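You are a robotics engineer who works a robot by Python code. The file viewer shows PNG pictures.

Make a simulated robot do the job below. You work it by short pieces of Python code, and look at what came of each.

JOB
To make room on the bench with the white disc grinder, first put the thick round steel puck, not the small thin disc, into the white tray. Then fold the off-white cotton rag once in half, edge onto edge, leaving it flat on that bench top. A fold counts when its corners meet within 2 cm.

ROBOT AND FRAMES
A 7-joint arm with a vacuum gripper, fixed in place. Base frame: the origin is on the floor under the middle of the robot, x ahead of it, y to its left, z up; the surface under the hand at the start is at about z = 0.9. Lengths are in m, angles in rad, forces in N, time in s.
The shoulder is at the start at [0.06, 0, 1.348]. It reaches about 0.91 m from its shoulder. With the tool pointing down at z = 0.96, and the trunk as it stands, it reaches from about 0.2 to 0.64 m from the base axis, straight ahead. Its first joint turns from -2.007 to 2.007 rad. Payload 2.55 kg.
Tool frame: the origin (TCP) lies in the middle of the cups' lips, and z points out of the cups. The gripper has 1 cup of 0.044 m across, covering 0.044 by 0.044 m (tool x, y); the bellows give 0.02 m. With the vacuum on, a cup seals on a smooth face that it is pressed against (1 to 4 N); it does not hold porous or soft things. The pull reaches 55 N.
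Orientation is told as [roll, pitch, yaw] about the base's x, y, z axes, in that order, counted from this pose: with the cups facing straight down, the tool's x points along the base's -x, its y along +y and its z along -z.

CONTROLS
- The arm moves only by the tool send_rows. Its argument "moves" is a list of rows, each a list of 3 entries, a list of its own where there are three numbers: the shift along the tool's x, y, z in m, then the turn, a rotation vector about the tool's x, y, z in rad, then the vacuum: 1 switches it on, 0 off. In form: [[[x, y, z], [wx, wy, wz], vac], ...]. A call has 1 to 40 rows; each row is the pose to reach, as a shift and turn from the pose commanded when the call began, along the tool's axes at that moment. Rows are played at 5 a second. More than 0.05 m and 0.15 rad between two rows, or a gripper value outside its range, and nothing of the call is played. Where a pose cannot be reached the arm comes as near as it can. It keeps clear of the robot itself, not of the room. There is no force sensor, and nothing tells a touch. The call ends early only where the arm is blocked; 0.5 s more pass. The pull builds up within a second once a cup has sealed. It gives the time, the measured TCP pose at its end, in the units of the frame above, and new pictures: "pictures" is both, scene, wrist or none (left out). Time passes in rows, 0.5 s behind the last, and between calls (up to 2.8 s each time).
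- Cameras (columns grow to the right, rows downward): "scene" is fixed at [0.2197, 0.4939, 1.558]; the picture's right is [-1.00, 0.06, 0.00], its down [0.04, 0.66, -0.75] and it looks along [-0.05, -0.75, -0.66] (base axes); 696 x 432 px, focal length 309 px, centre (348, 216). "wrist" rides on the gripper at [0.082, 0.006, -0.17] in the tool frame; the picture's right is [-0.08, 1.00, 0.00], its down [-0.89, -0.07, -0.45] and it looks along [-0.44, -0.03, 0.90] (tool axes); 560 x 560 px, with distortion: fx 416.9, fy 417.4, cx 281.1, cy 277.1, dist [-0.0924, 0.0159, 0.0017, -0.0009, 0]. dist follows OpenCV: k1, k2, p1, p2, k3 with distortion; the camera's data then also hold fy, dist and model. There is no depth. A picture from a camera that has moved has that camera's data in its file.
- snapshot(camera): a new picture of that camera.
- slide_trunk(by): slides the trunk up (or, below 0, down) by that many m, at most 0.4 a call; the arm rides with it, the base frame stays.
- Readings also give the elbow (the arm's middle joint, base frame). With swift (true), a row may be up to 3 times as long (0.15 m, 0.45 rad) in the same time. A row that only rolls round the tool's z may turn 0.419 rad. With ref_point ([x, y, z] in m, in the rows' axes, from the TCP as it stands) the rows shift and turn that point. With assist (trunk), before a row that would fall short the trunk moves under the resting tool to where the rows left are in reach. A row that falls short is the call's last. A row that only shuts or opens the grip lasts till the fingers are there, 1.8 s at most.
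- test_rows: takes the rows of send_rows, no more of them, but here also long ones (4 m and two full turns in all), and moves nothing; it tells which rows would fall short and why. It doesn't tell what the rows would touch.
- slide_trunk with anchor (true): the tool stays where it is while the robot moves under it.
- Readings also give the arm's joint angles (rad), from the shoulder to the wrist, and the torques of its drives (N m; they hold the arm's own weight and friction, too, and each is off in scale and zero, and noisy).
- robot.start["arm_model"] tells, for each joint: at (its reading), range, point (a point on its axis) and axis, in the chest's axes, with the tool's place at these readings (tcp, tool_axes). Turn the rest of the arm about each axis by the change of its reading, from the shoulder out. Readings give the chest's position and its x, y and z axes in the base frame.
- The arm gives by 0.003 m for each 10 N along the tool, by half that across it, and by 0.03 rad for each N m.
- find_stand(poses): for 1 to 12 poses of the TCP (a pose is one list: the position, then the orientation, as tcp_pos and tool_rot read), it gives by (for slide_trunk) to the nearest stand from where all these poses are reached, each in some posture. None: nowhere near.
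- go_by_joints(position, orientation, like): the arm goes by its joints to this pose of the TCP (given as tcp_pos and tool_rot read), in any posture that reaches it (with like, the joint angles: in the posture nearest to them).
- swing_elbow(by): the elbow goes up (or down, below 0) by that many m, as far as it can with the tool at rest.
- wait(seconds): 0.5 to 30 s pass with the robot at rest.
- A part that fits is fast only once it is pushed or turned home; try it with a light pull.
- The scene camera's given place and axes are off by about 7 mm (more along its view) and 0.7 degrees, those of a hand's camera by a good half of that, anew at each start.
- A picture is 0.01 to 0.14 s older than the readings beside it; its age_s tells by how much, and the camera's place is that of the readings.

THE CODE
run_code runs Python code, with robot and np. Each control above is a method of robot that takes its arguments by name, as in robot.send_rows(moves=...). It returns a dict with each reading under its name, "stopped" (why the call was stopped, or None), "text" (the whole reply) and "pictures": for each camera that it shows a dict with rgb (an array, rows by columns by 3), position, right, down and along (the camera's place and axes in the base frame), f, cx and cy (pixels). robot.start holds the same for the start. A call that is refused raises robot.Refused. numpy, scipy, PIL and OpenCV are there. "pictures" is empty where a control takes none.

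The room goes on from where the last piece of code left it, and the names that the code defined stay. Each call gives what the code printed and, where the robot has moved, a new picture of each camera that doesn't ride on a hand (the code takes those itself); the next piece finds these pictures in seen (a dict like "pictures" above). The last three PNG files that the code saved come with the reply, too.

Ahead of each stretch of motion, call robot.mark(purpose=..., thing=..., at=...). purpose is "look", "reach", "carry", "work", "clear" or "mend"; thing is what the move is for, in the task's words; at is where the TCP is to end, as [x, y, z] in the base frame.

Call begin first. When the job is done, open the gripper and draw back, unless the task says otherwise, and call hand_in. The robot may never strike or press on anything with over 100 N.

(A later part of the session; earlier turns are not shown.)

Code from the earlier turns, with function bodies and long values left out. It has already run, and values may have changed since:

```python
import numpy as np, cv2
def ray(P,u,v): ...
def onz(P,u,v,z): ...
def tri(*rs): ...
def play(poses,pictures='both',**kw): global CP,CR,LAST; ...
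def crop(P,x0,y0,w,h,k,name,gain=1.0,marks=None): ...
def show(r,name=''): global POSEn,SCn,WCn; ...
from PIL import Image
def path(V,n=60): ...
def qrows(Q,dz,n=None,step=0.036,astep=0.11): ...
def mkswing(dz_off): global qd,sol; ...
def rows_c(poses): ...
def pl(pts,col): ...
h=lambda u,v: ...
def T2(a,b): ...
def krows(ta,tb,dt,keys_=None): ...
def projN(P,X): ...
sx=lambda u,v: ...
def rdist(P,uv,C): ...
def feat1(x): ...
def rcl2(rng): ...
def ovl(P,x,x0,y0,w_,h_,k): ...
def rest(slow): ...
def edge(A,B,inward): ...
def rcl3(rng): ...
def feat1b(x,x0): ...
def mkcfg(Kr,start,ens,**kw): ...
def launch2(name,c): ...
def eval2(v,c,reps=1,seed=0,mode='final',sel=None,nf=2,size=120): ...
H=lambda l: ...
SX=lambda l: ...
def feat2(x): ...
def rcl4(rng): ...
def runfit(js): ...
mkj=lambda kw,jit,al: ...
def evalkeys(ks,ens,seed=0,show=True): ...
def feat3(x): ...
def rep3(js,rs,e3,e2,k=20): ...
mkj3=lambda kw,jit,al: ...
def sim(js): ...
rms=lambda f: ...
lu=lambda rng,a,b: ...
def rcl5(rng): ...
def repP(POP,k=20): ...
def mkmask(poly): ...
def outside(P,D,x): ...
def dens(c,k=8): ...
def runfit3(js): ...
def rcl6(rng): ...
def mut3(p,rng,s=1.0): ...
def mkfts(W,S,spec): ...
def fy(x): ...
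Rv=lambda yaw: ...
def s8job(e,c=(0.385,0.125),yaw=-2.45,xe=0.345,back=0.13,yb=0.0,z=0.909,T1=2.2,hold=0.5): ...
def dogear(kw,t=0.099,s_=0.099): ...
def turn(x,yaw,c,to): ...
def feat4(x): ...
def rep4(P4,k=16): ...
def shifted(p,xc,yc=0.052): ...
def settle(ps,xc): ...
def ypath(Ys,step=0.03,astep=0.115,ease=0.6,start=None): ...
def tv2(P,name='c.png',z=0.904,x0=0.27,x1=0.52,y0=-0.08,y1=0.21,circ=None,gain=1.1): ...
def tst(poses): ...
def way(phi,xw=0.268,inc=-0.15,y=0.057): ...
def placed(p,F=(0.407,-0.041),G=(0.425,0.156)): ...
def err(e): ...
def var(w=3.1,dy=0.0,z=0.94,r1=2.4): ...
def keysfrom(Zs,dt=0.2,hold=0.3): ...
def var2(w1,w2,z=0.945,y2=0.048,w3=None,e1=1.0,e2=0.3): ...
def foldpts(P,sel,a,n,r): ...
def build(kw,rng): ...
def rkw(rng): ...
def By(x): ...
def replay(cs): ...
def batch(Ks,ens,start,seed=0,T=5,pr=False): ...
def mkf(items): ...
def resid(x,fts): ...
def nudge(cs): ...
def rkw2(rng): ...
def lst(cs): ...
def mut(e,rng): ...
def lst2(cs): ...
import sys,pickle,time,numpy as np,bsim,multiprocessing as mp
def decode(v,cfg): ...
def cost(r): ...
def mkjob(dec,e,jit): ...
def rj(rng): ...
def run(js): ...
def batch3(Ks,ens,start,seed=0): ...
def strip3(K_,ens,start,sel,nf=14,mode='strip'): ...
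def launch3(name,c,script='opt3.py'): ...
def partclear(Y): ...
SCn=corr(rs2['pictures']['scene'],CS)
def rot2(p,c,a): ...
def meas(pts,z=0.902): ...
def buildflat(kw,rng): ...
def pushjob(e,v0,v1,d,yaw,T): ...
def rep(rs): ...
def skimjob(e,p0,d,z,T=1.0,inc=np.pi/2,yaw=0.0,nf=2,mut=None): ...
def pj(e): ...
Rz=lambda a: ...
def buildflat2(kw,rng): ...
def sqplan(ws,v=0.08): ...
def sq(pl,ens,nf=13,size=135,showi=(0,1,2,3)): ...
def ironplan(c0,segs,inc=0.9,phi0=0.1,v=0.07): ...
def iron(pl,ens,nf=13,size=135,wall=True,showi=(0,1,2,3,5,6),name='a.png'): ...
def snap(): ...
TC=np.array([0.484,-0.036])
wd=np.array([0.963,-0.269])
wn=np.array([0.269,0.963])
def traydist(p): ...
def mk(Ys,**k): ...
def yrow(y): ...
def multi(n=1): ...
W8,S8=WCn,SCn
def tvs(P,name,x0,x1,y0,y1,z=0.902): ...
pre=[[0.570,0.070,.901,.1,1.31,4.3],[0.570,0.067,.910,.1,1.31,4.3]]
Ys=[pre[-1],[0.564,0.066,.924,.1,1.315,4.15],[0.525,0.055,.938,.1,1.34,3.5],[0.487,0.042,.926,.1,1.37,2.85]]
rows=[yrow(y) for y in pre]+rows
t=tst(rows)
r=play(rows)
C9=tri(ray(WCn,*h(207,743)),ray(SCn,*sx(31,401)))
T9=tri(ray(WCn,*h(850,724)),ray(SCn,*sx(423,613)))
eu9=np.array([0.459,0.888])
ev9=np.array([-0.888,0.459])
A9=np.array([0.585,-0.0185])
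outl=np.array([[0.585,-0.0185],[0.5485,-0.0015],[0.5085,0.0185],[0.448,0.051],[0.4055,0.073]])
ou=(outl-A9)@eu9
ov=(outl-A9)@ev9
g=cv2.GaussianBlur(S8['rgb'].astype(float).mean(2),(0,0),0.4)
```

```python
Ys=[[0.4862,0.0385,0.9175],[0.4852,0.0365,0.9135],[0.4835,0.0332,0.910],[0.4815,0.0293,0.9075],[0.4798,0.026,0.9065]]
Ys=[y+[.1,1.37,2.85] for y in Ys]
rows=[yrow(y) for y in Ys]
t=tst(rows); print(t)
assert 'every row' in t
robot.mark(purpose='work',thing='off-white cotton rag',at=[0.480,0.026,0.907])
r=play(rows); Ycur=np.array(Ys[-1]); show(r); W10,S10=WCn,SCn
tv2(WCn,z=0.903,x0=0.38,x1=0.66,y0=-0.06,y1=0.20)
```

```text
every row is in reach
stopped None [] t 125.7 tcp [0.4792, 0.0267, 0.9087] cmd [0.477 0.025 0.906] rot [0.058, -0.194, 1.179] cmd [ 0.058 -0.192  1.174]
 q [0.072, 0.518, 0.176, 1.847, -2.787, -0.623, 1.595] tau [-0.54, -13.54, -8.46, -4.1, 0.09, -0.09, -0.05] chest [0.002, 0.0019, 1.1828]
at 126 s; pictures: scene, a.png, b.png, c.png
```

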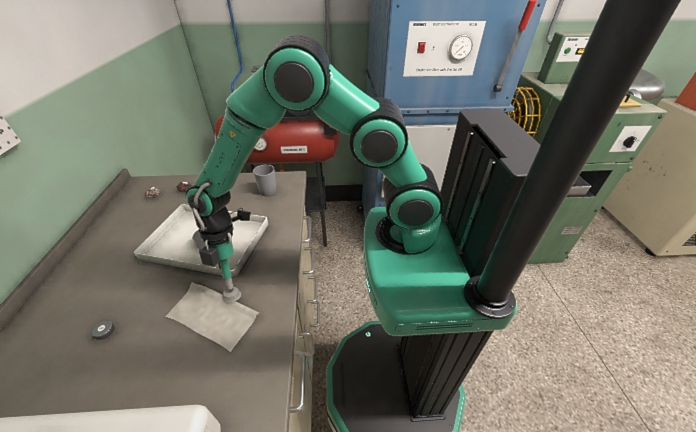

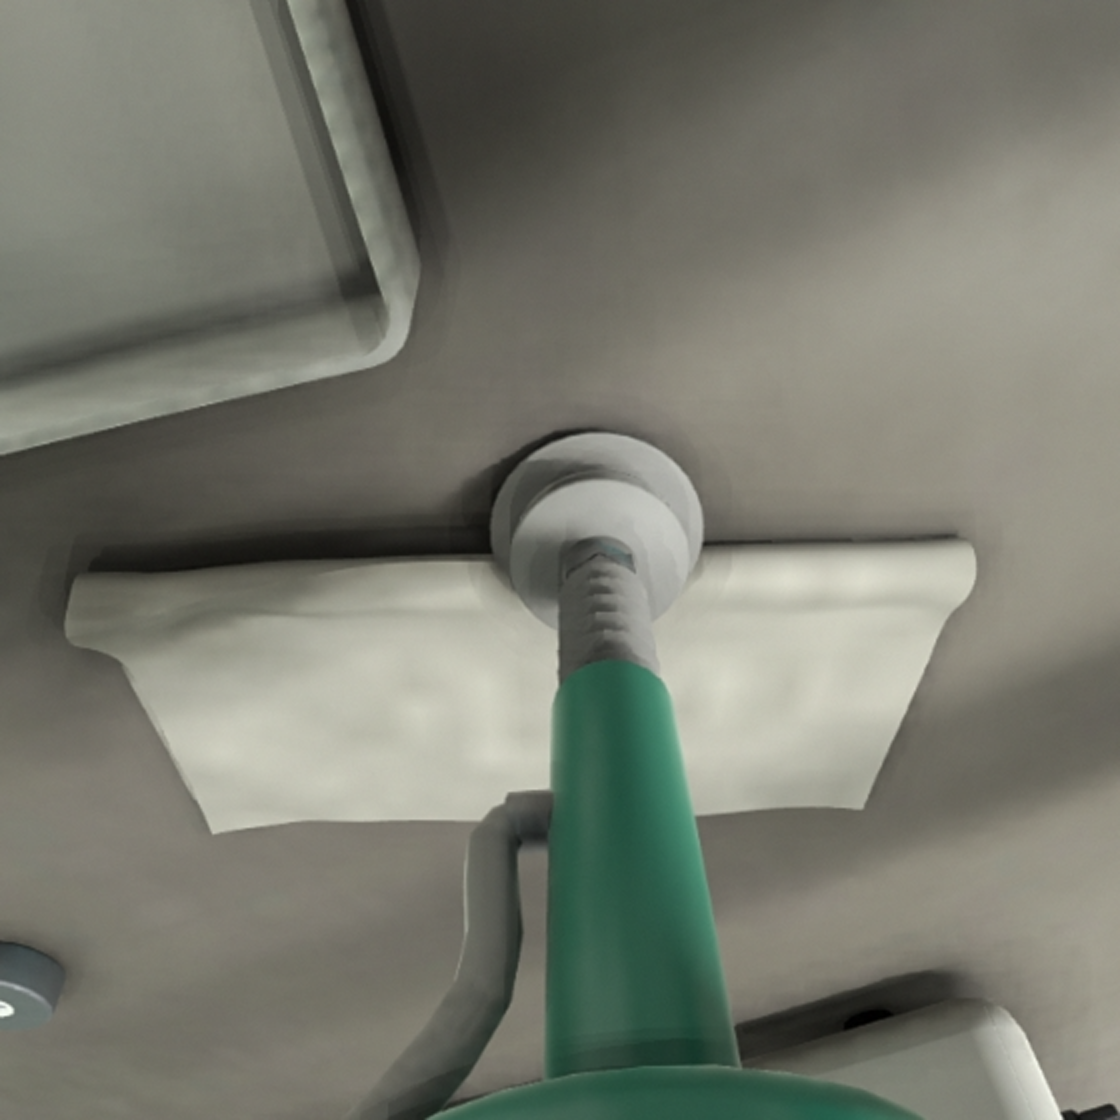

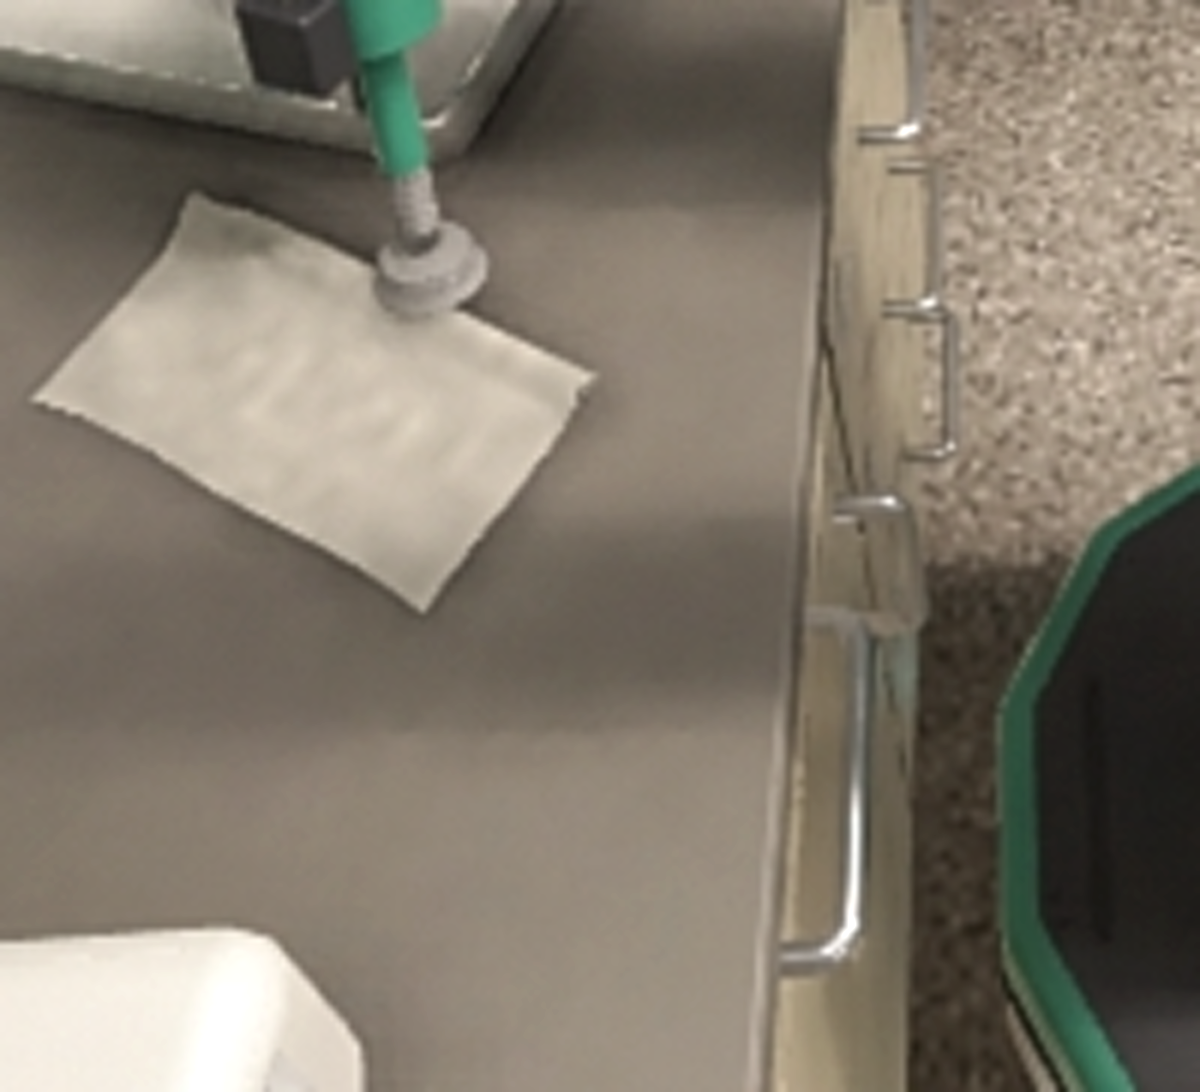

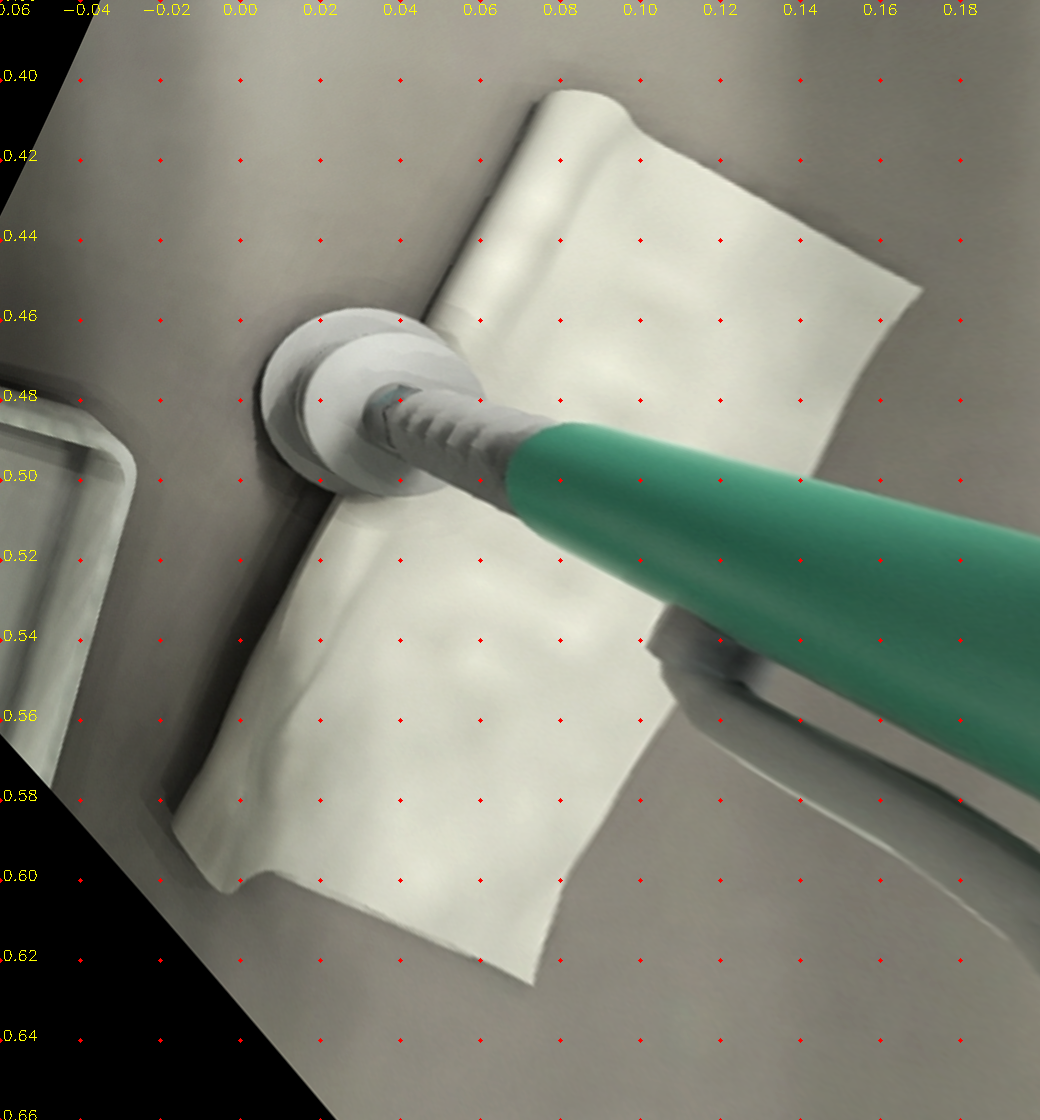

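```python
Ys=[Ycur,[0.4805,0.028,.922,.1,1.37,2.85],[0.495,0.085,.934,.2,1.36,2.95],[0.5135,0.148,.924,.3,1.35,3.05],[0.5155,0.1535,.913,.3,1.35,3.05]]
rows,Z=mk(Ys,step=0.026,astep=0.12,ease=0.4)
t=tst(rows); print(len(rows),t); print(Z[:,:3].round(3))
rows2,_=mk([Ys[-1],[0.5155,0.1535,.892,.3,1.35,3.05],[0.52,0.08,.892,.3,1.35,3.2]],step=0.03)
t2=tst(rows+rows2); print(t2)
assert 'every row' in t and 'every row' in t2
robot.mark(purpose='mend',thing='off-white cotton rag',at=[0.5155,0.1535,0.913])
r=play(rows); Ycur=np.array(Ys[-1]); show(r); W11,S11=WCn,SCn
tv2(WCn,z=0.9035,x0=0.38,x1=0.66,y0=-0.02,y1=0.22,circ=np.array(r['tcp_pos'][:2]))
```

```text
7 every row is in reach
[[0.478 0.027 0.923]
 [0.483 0.047 0.93 ]
 [0.489 0.072 0.934]
 [0.496 0.098 0.934]
 [0.503 0.123 0.931]
 [0.51  0.144 0.926]
 [0.513 0.152 0.913]]
every row is in reach
stopped None [] t 127.5 tcp [0.5153, 0.1558, 0.9118] cmd [0.513 0.152 0.913] rot [0.023, -0.22, 1.178] cmd [ 0.021 -0.22   1.177]
 q [-0.216, 0.6, 0.147, 1.716, -2.793, -0.597, 1.895] tau [0.29, -14.68, -8.71, -4.33, 0.29, 0.09, -0.13] chest [0.0014, 0.0013, 1.1828]
at 127 s; pictures: scene, a.png, b.png, c.png
```

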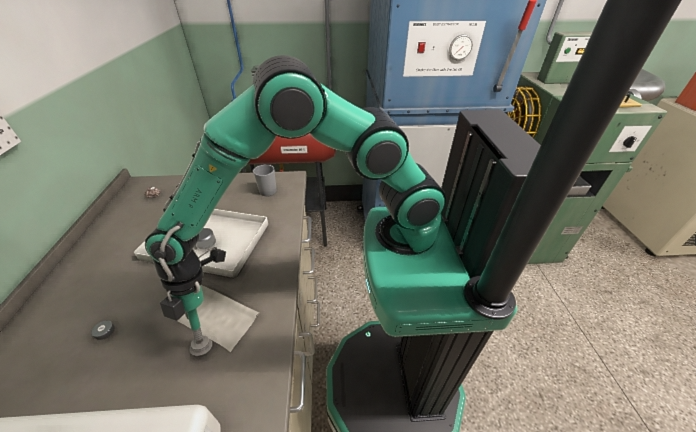

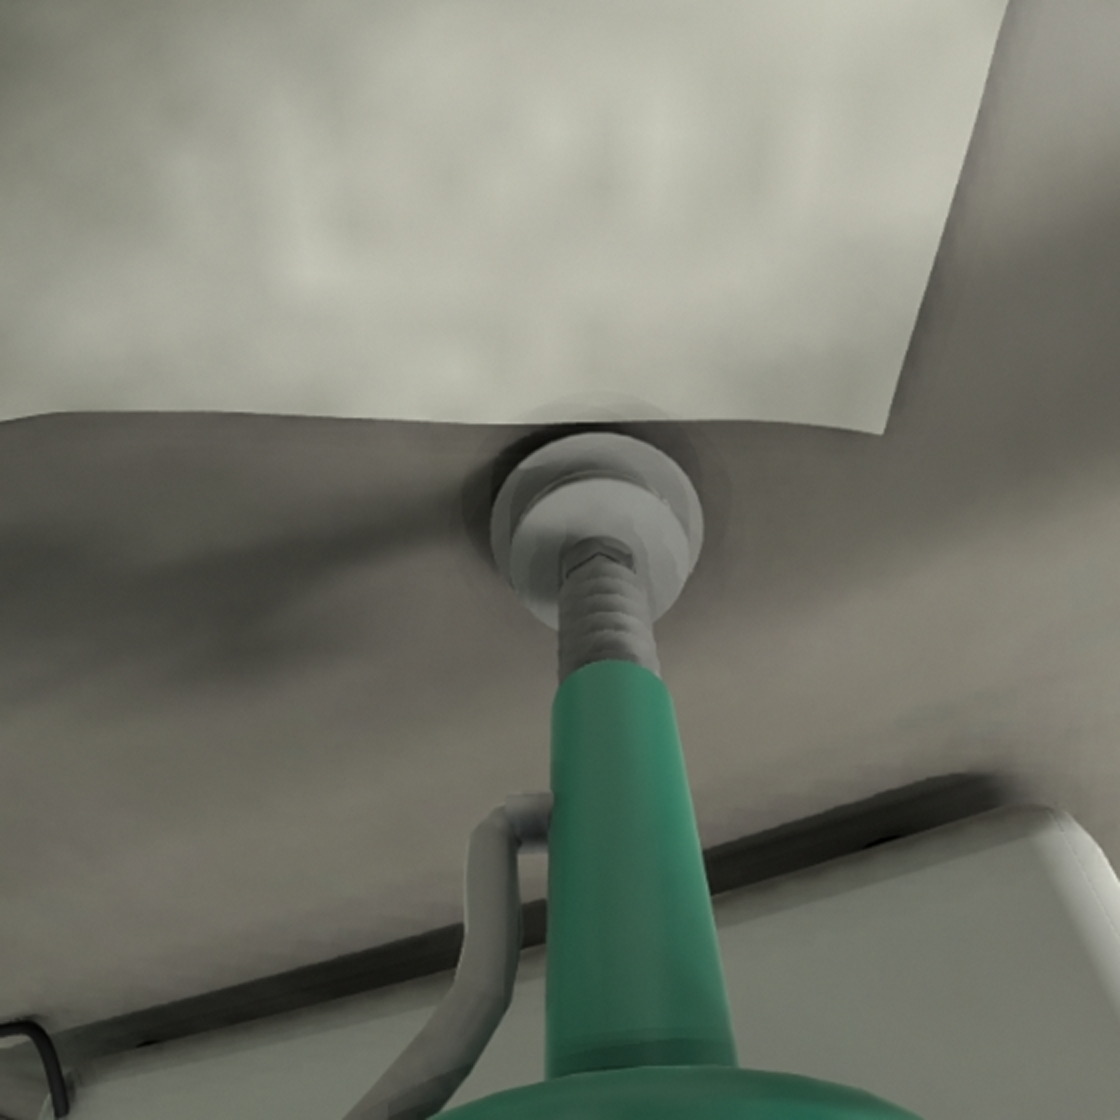

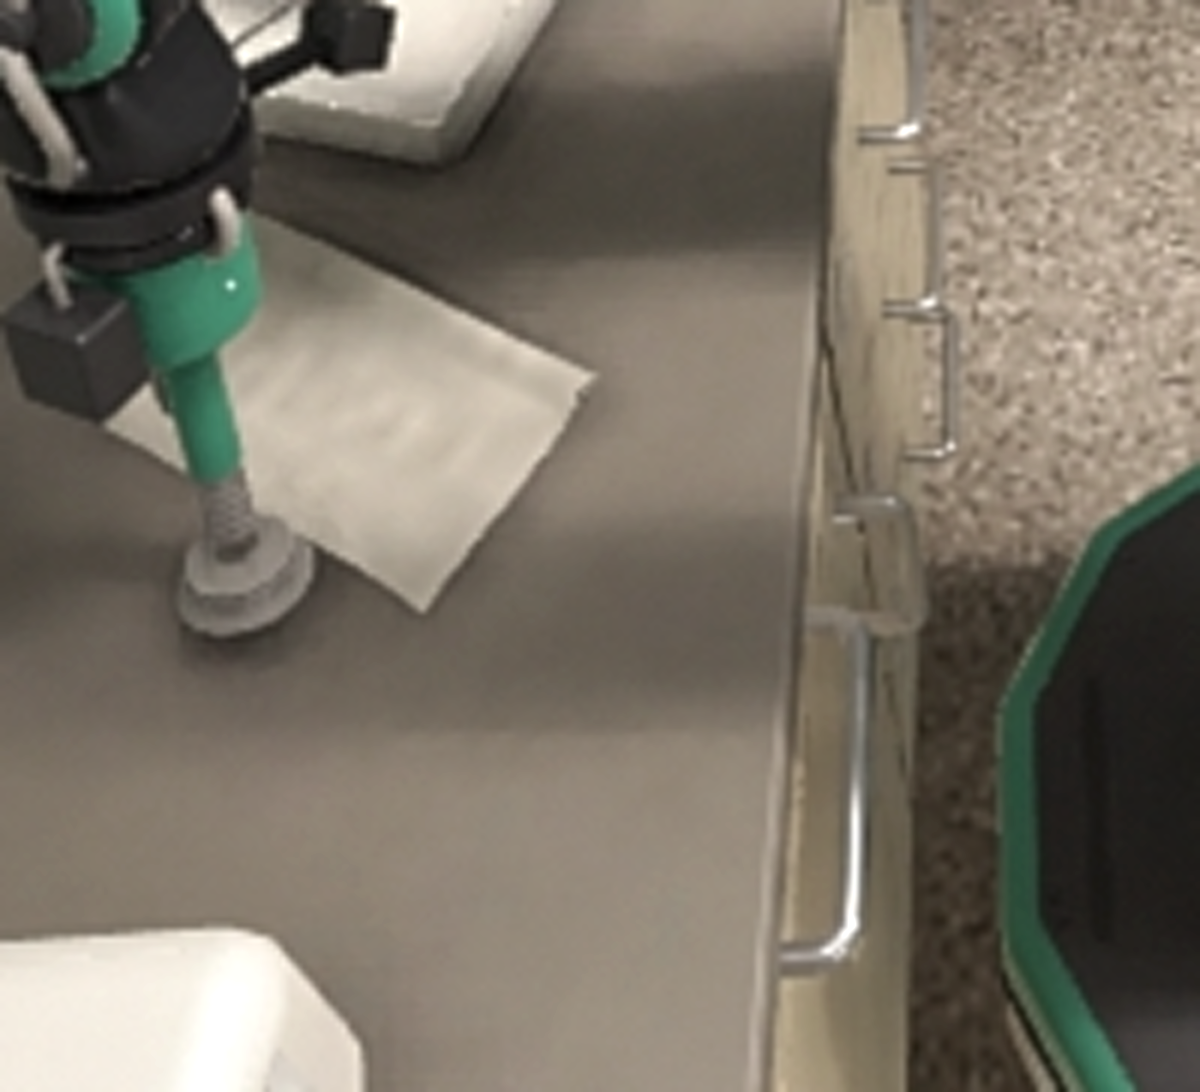

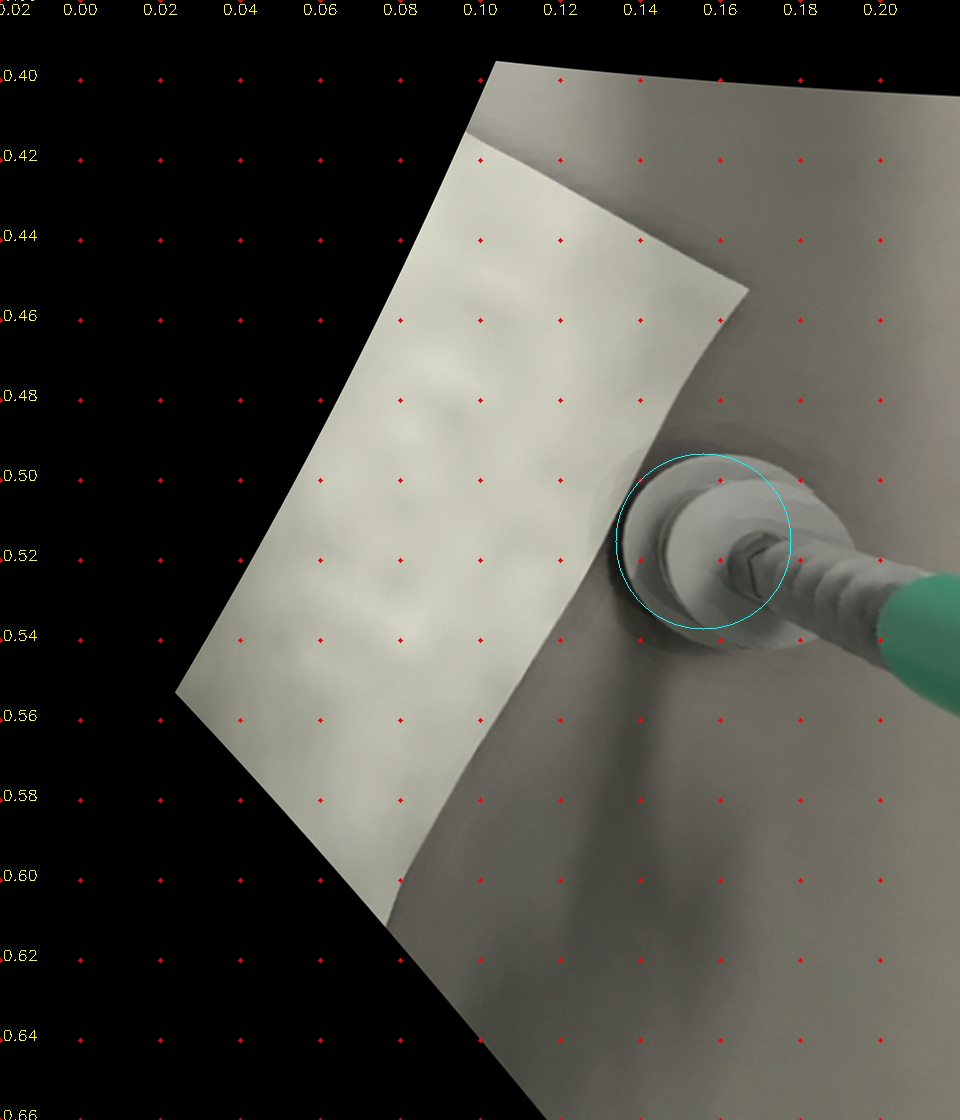

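```python
Ys=[[0.5135,0.150,.912],[0.5135,0.150,.9065],[0.5135,0.150,.900],[0.5133,0.1495,.894],[0.5128,0.1485,.892]]
Ys=[y+[.3,1.35,3.05] for y in Ys]
robot.mark(purpose='work',thing='off-white cotton rag',at=[0.513,0.149,0.894])
r=play([yrow(y) for y in Ys]); Ycur=np.array(Ys[-1]); show(r); W12,S12=WCn,SCn
tv2(WCn,z=0.9035,x0=0.38,x1=0.66,y0=-0.02,y1=0.22)
```

```text
stopped None [] t 128.9 tcp [0.5122, 0.1486, 0.8926] cmd [0.51  0.147 0.892] rot [0.021, -0.22, 1.18] cmd [ 0.021 -0.22   1.177]
 q [-0.204, 0.621, 0.171, 1.724, -2.765, -0.55, 1.848] tau [-0.32, -13.5, -7.38, -3.23, 0.13, -0.02, -0.14] chest [0.0011, 0.0013, 1.1828]
at 129 s; pictures: scene, a.png, b.png, c.png
```

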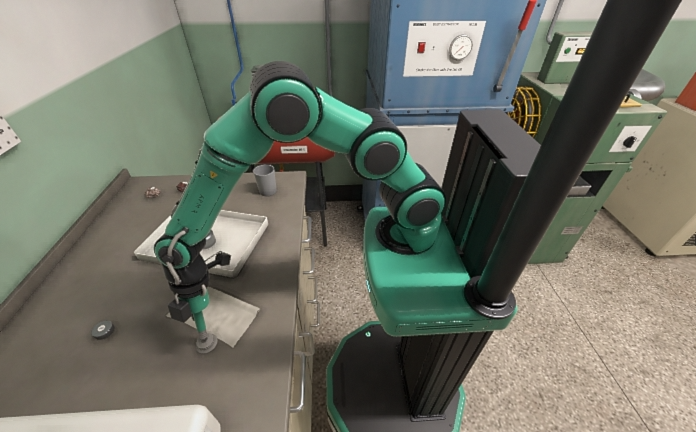

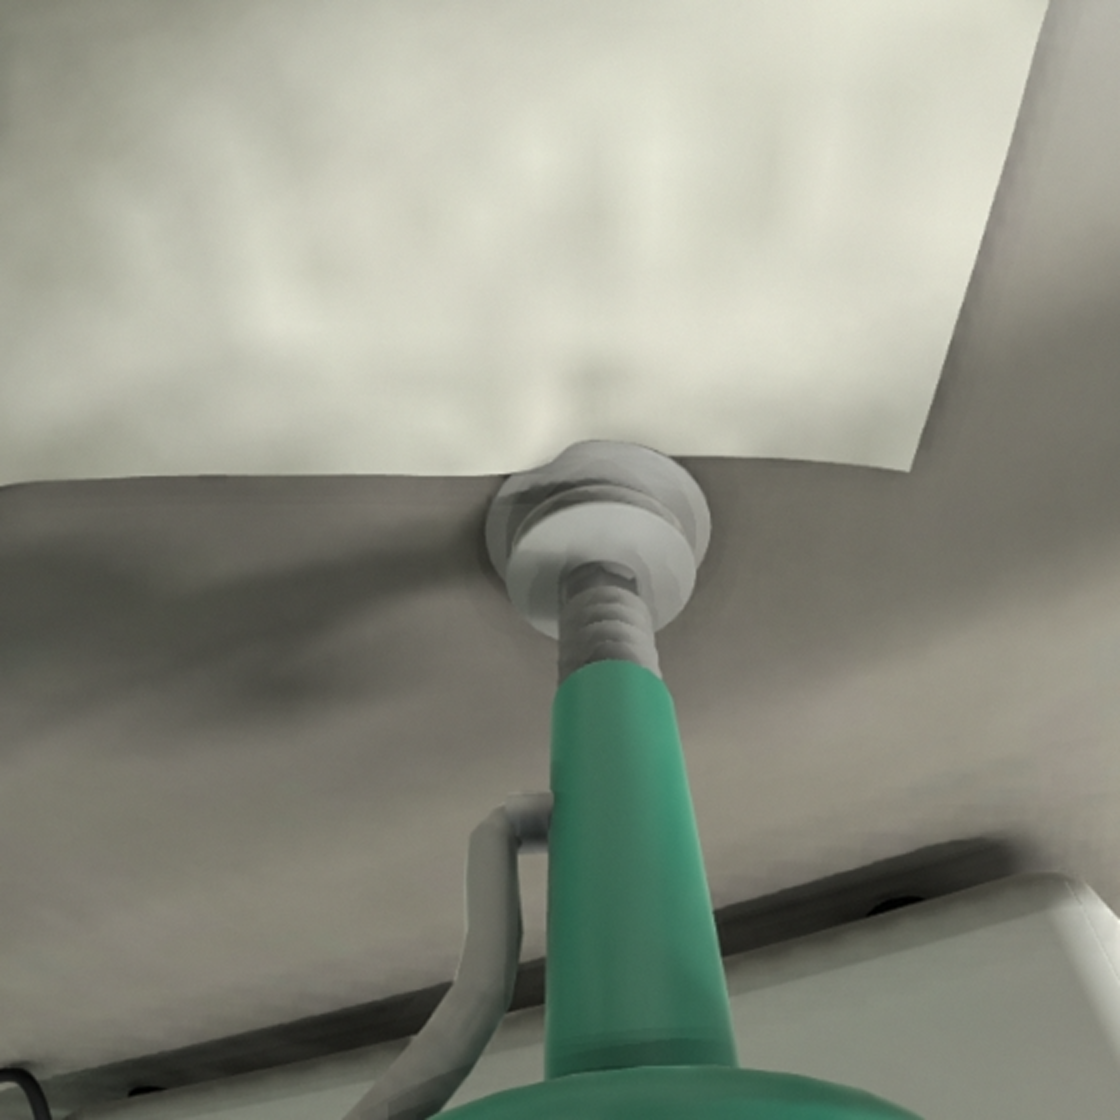

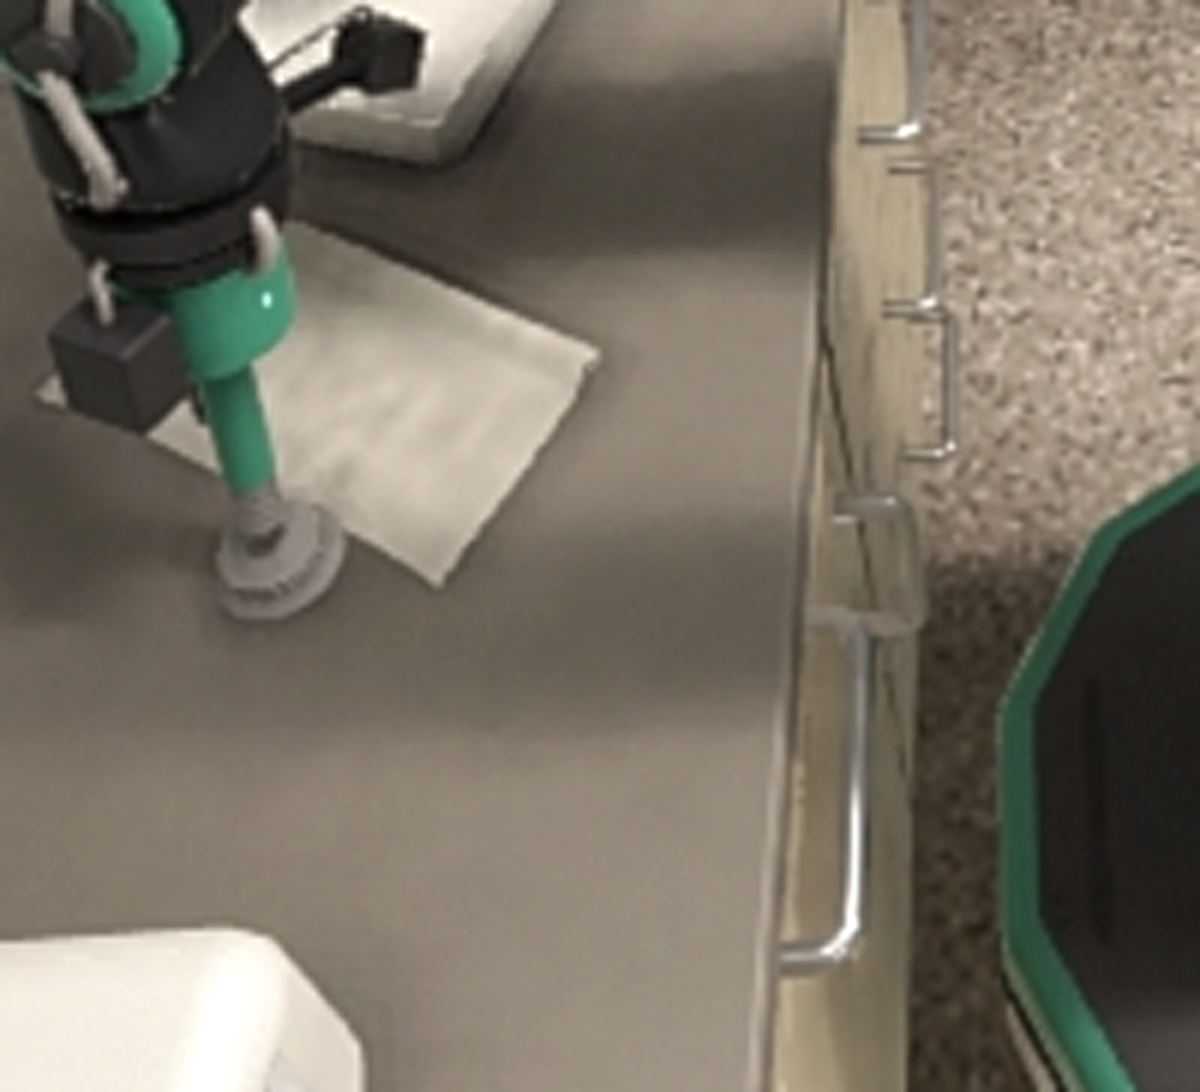

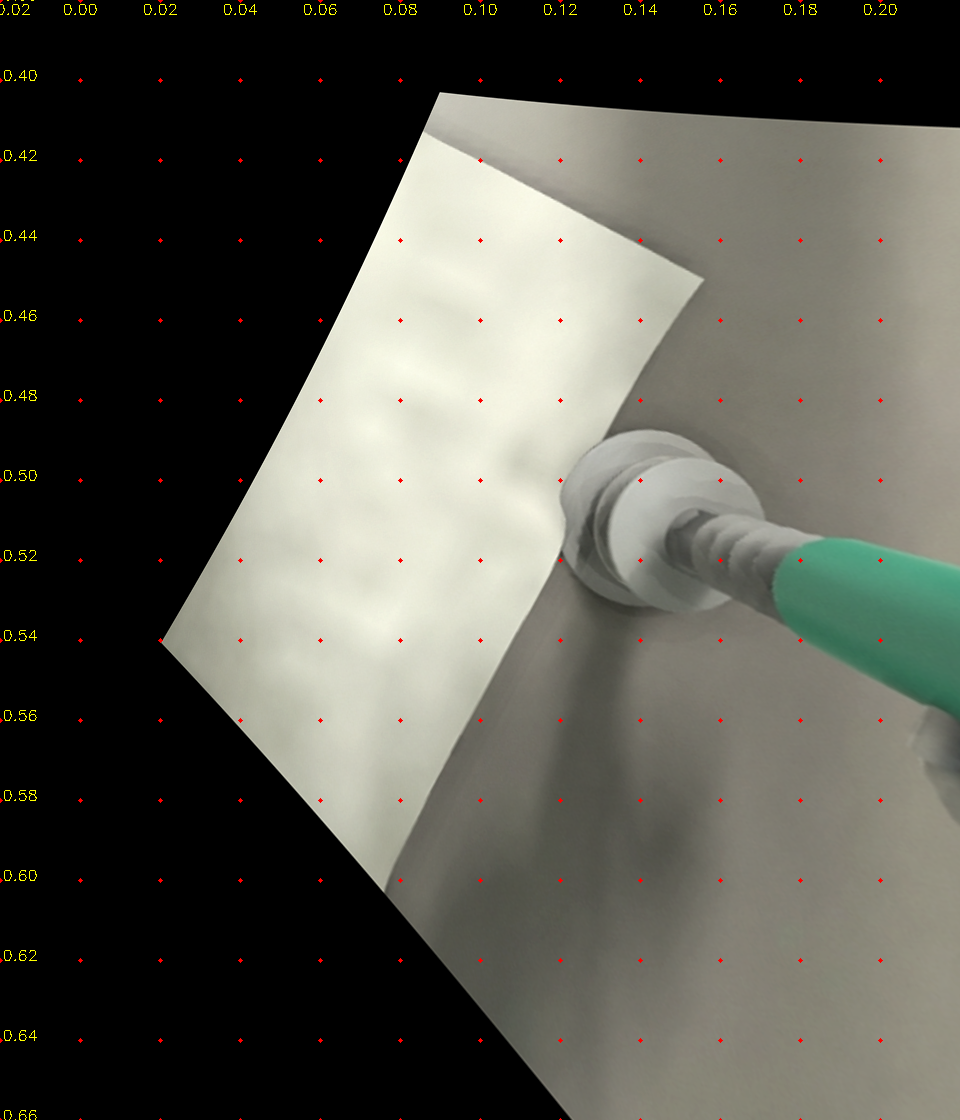

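```python
def sil(S,us,v0,v1,sign=1):
    g=S['rgb'].astype(float).mean(2); out=[]
    for u in us:
        col=g[v0(u):v1(u),u]; d=sign*np.diff(col); i=int(np.argmax(d[1:-1]))+1; w_=np.clip(d[i-1:i+2],0,None); out.append((u,v0(u)+0.5+(w_@np.arange(i-1,i+2))/w_.sum()))
    return np.array(out)
def lineeu(S,uv,z):
    p=np.array([onz(S,u,v,z)[:2] for u,v in uv]); e=(p-A9)@eu9; v=(p-A9)@ev9; return np.polyfit(v,e,1)
for nm,S_ in (('before',S11),('after',S12)):
    cr=sil(S_,range(215,256),lambda u:int(290+(u-215)*0.48-7),lambda u:int(290+(u-215)*0.48+5))
    c=lineeu(S_,cr,0.911)
    print(nm,'crease eu at ev .08,.137,.20',np.polyval(c,[.08,.137,.2]).round(4))
for nm,W_,uv in (('before',W11,(883,434)),('after',W12,(911,471))):
    p=onz(W_,*h(*uv),0.9035)[:2]; print(nm,p.round(4),round((p-A9)@eu9,4),round((p-A9)@ev9,4))
for nm,S_,uv in (('before',S11,(424,613)),('after',S12,(440,588))):
    p=onz(S_,*sx(*uv),0.9035)[:2]; print(nm,p.round(4),round((p-A9)@eu9,4),round((p-A9)@ev9,4))
for nm,S_,uv in (('before',S11,(597,376)),('after',S12,(601,353))):
    p=onz(S_,*sx(*uv),0.909)[:2]; print(nm,p.round(4),round((p-A9)@eu9,4),round((p-A9)@ev9,4))
a=Image.fromarray(S11['rgb'][295:355,215:270]).resize((660,720),Image.BICUBIC); b=Image.fromarray(S12['rgb'][295:355,215:270]).resize((660,720),Image.BICUBIC)
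im=Image.new('RGB',(1320,720)); im.paste(a,(0,0)); im.paste(b,(660,0)); im.save('a.png')
```

```text
before crease eu at ev .08,.137,.20 [-0.002  0.001  0.003]
after crease eu at ev .08,.137,.20 [-0.007 -0.007 -0.007]
before [0.452 0.167] 0.1039 0.2033
after [0.449 0.156] 0.0927 0.2006
before [0.453 0.167] 0.1041 0.2028
after [0.449 0.158] 0.0944 0.202
before [0.404 0.078] 0.0022 0.2049
after [0.404 0.067] -0.007 0.2002
at 129 s; pictures: a.png
```

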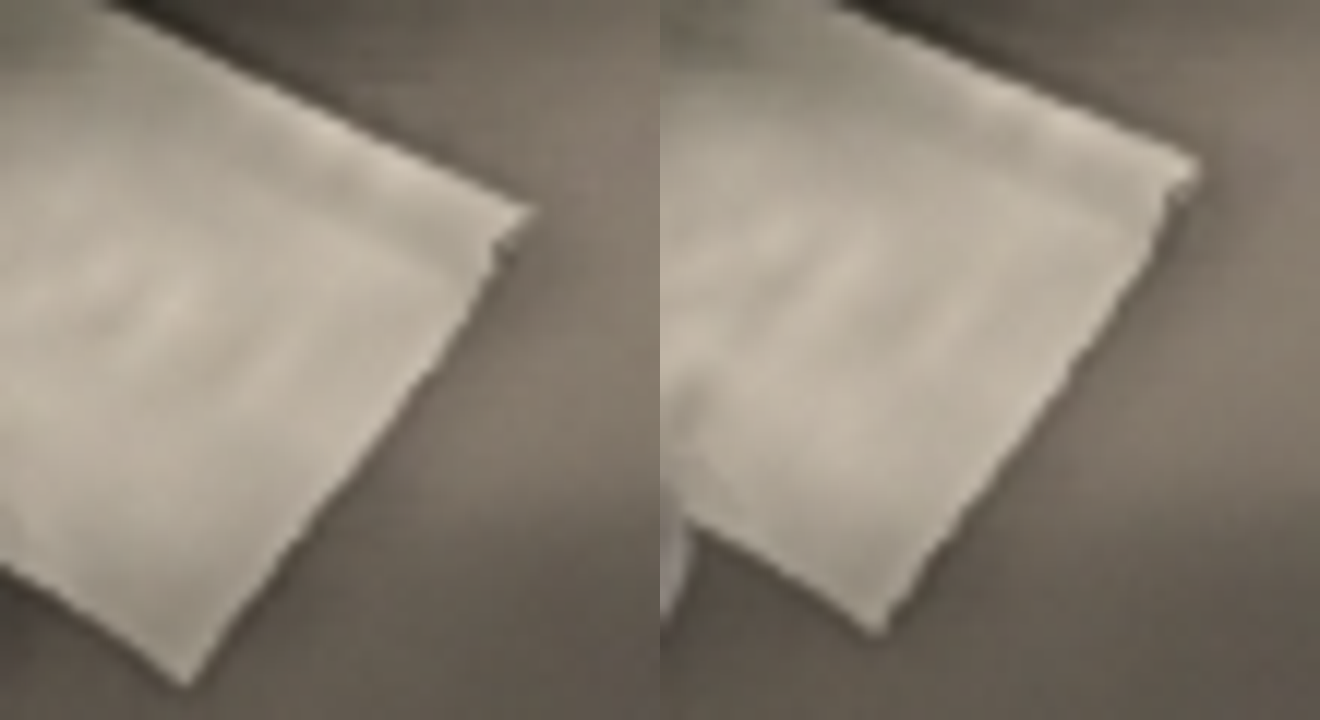

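```python
def pushsim(way,c2=0.0036):
    pin=np.array([0.503,0.126]); cen=np.array([0.517,0.066]); th=0.0
    body={k:v-cen for k,v in dict(pin=pin,A=np.array([0.585,-0.021]),M=np.array([0.4925,0.0215]),P=np.array([0.403,0.063]),T=np.array([0.449,0.156])).items()}
    cur=np.zeros(2)
    for w_ in way:
        w_=np.array(w_); n=40; d=(w_-cur)/n
        for i in range(n):
            rr=rot2(body['pin'],np.zeros(2),th); om=(rr[0]*d[1]-rr[1]*d[0])/(c2+rr@rr); cen=cen+d-om*np.array([-rr[1],rr[0]]); th+=om
        cur=w_
    out={k:cen+rot2(v,np.zeros(2),th) for k,v in body.items()}
    return th,{k:(round(float((p-TC)@wd),3),round(float((p-TC)@wn),4)) for k,p in out.items()}
print(pushsim([(0,0)]))
for dx in (-0.009,-0.004,0,0.004):
    print(dx,pushsim([(dx,-0.052)]))
print(pushsim([(0.006,-0.028),(-0.004,-0.052)]))
```

```text
(np.float64(0.0), {'pin': (-0.025, 0.1611), 'A': (0.093, 0.0416), 'M': (-0.007, 0.0577), 'P': (-0.105, 0.0735), 'T': (-0.085, 0.1755)})
-0.009 (np.float64(0.2087298705096192), {'pin': (-0.02, 0.1086), 'A': (0.121, 0.0162), 'M': (0.019, 0.0111), 'P': (-0.079, 0.0065), 'T': (-0.082, 0.1102)})
-0.004 (np.float64(0.16054275509239507), {'pin': (-0.015, 0.1099), 'A': (0.121, 0.0109), 'M': (0.019, 0.0107), 'P': (-0.079, 0.0108), 'T': (-0.077, 0.1145)})
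0 (np.float64(0.1214060119078033), {'pin': (-0.011, 0.111), 'A': (0.121, 0.0068), 'M': (0.019, 0.0105), 'P': (-0.079, 0.0145), 'T': (-0.073, 0.118)})
0.004 (np.float64(0.08179615685181116), {'pin': (-0.007, 0.1121), 'A': (0.12, 0.0027), 'M': (0.019, 0.0105), 'P': (-0.079, 0.0184), 'T': (-0.068, 0.1215)})
(np.float64(0.14337818663723173), {'pin': (-0.015, 0.11), 'A': (0.119, 0.0086), 'M': (0.017, 0.0101), 'P': (-0.081, 0.0119), 'T': (-0.077, 0.1156)})
at 129 s; pictures: none, as the robot has not moved
```

```python
Y1=Ycur+np.array([-0.003,-0.053,0,0,0,0.15])
rows,Z=mk([Ycur,Y1],step=0.012,astep=0.12,ease=0.4)
t=tst(rows); print(len(rows),t)
assert 'every row' in t
robot.mark(purpose='work',thing='off-white cotton rag',at=[float(Y1[0]),float(Y1[1]),0.894])
r=play(rows); Ycur=Y1; show(r); W13,S13=WCn,SCn
tv2(WCn,z=0.9035,x0=0.38,x1=0.66,y0=-0.08,y1=0.16)
```

```text
6 every row is in reach
stopped None [] t 130.5 tcp [0.5076, 0.0957, 0.8927] cmd [0.507 0.095 0.892] rot [-0.017, -0.218, 1.332] cmd [-0.013 -0.22   1.331]
 q [-0.089, 0.581, 0.197, 1.759, -2.747, -0.55, 1.569] tau [-0.13, -12.78, -7.82, -3.56, -0.01, -0.03, -0.04] chest [0.0009, 0.001, 1.1828]
at 130 s; pictures: scene, a.png, b.png, c.png
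```

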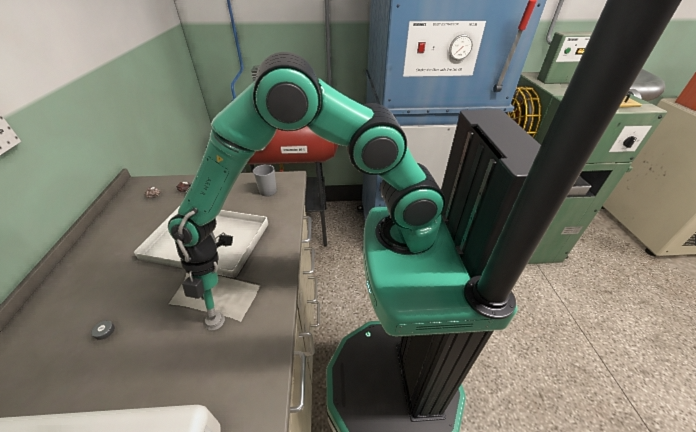

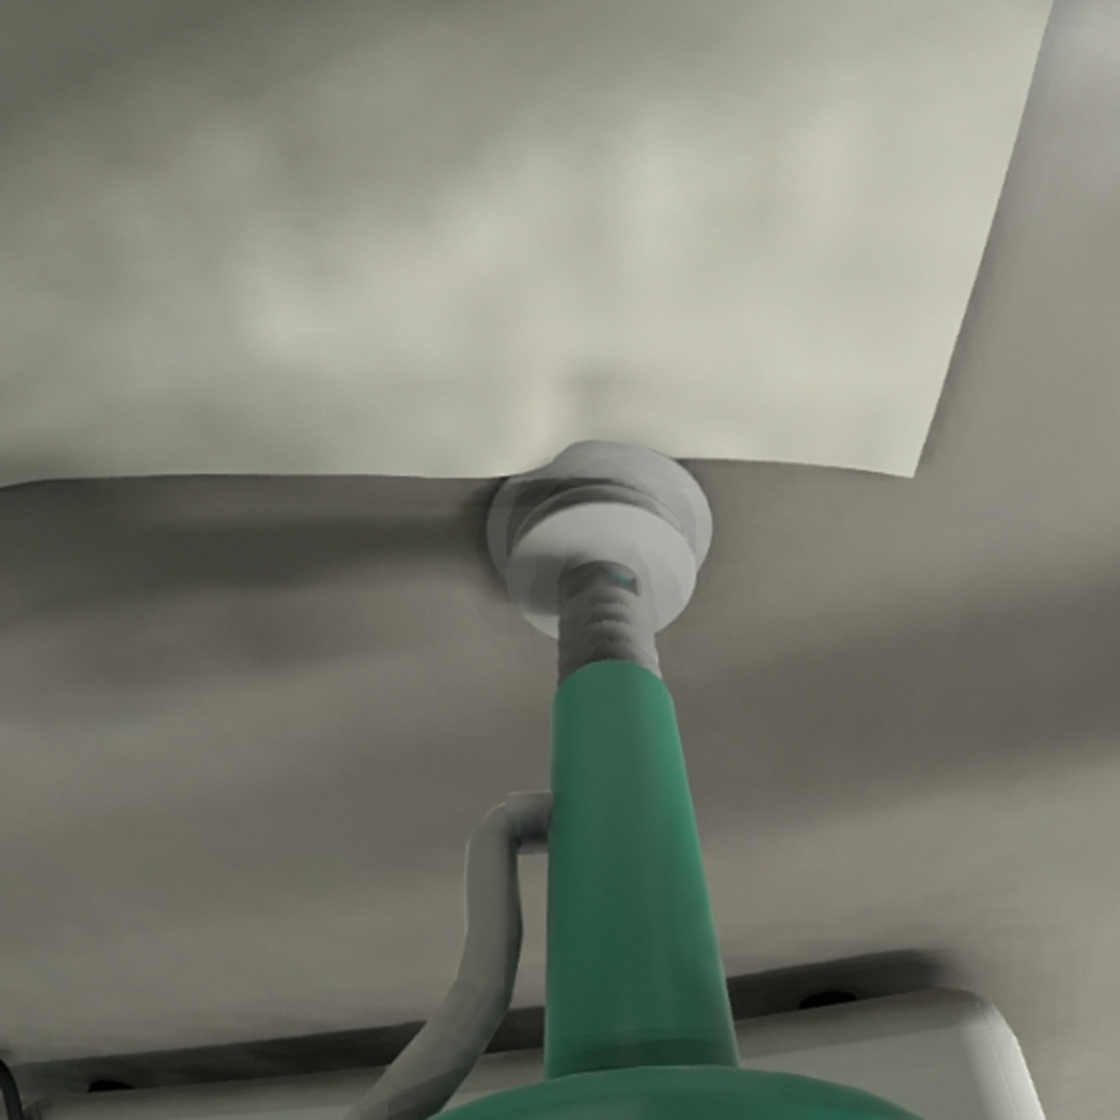

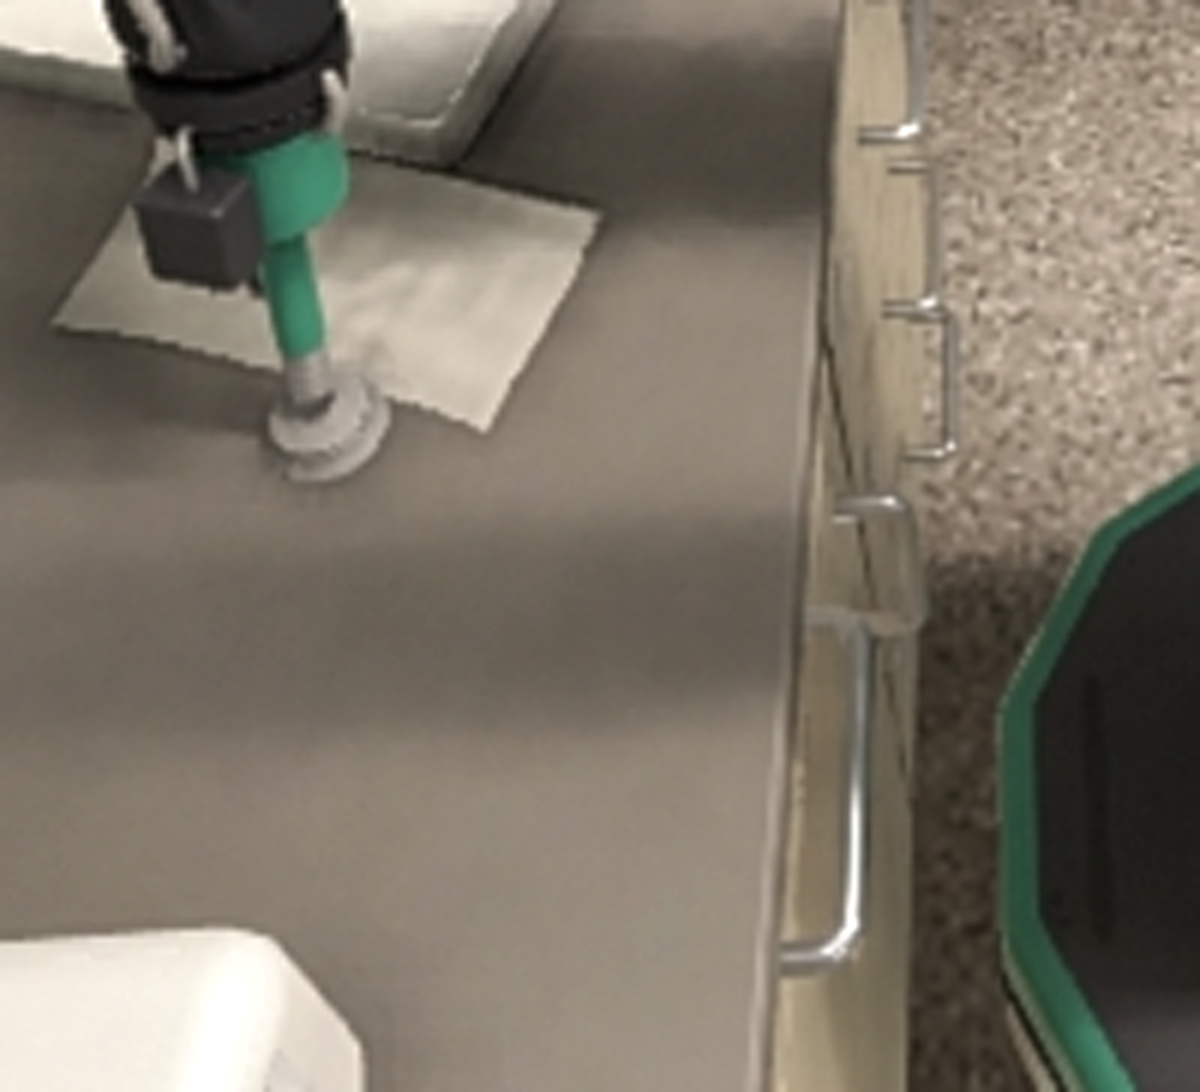

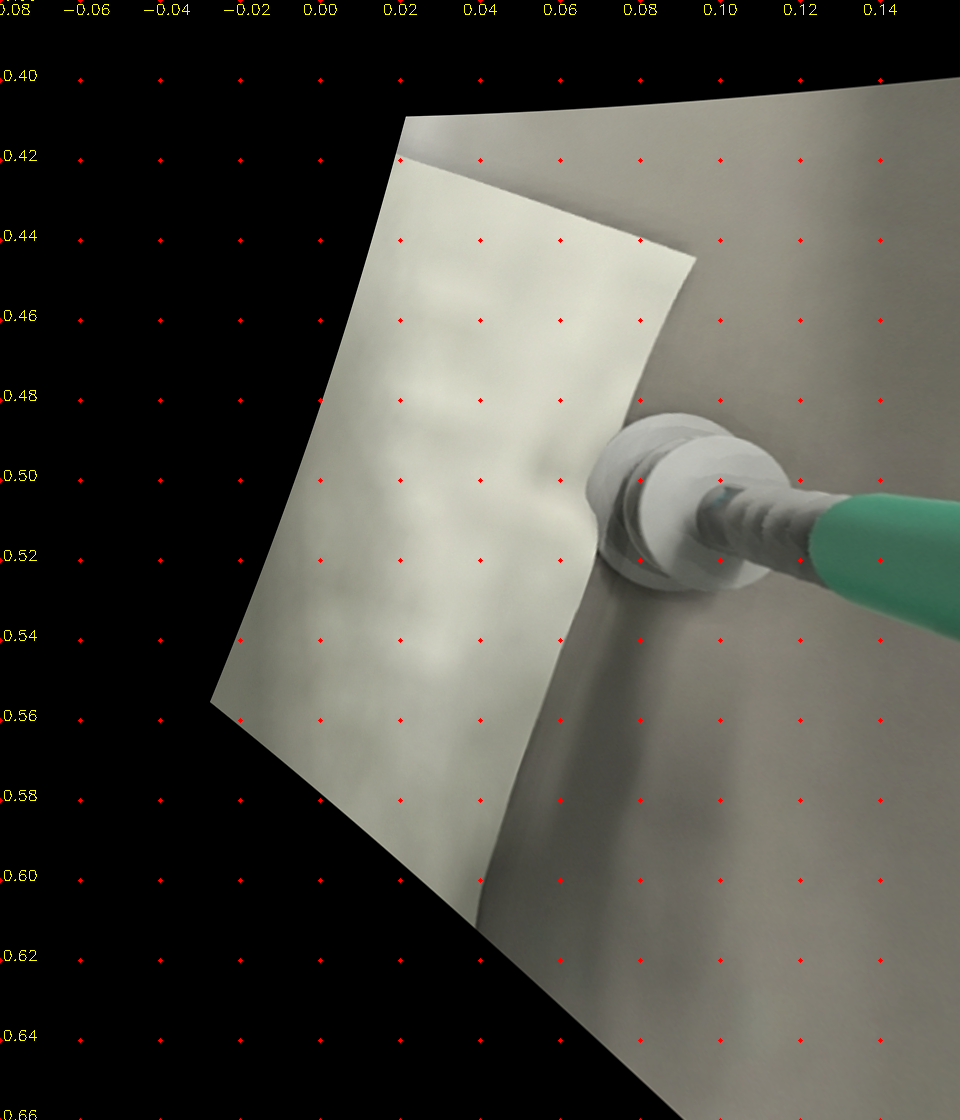

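```python
def PT(S,Puv,Tuv,Cuv=None):
    P_=onz(S,*sx(*Puv),0.909)[:2]; T_=onz(S,*sx(*Tuv),0.9035)[:2]
    print('P',P_.round(4),round((P_-TC)@wn,4),'T',T_.round(4),round((T_-TC)@wn,4),'PT',round(np.linalg.norm(T_-P_),4), '' if Cuv is None else ('C',round((onz(S,*sx(*Cuv),0.903)[:2]-TC)@wn,4)))
PT(S11,(597,376),(424,613)); PT(S12,(601,353),(440,588)); PT(S13,(603,214),(487,434),(51,324))
Ys=[np.r_[Ycur[:2]-wn*n,Ycur[2:]] for n in (0.004,0.008,0.012,0.015)]
robot.mark(purpose='work',thing='off-white cotton rag',at=[float(Ys[-1][0]),float(Ys[-1][1]),0.894])
r=play([yrow(y) for y in Ys]); Ycur=Ys[-1]; show(r); W14,S14=WCn,SCn
tv2(WCn,z=0.9035,x0=0.38,x1=0.66,y0=-0.08,y1=0.16)
```

```text
P [0.404 0.078] 0.0878 T [0.453 0.167] 0.1872 PT 0.102 
P [0.404 0.067] 0.0778 T [0.449 0.158] 0.1775 PT 0.1014 
P [ 0.413 -0.001] 0.0149 T [0.444 0.097] 0.1175 PT 0.1026 ('C', np.float64(0.1097))
stopped None [] t 131.7 tcp [0.5061, 0.0824, 0.8935] cmd [0.503 0.08  0.892] rot [-0.017, -0.218, 1.332] cmd [-0.013 -0.22   1.331]
 q [-0.058, 0.569, 0.204, 1.773, -2.744, -0.55, 1.532] tau [0.25, -12.89, -7.81, -3.56, 0.05, 0.02, -0.08] chest [0.001, 0.001, 1.1828]
at 132 s; pictures: scene, a.png, b.png, c.png
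```

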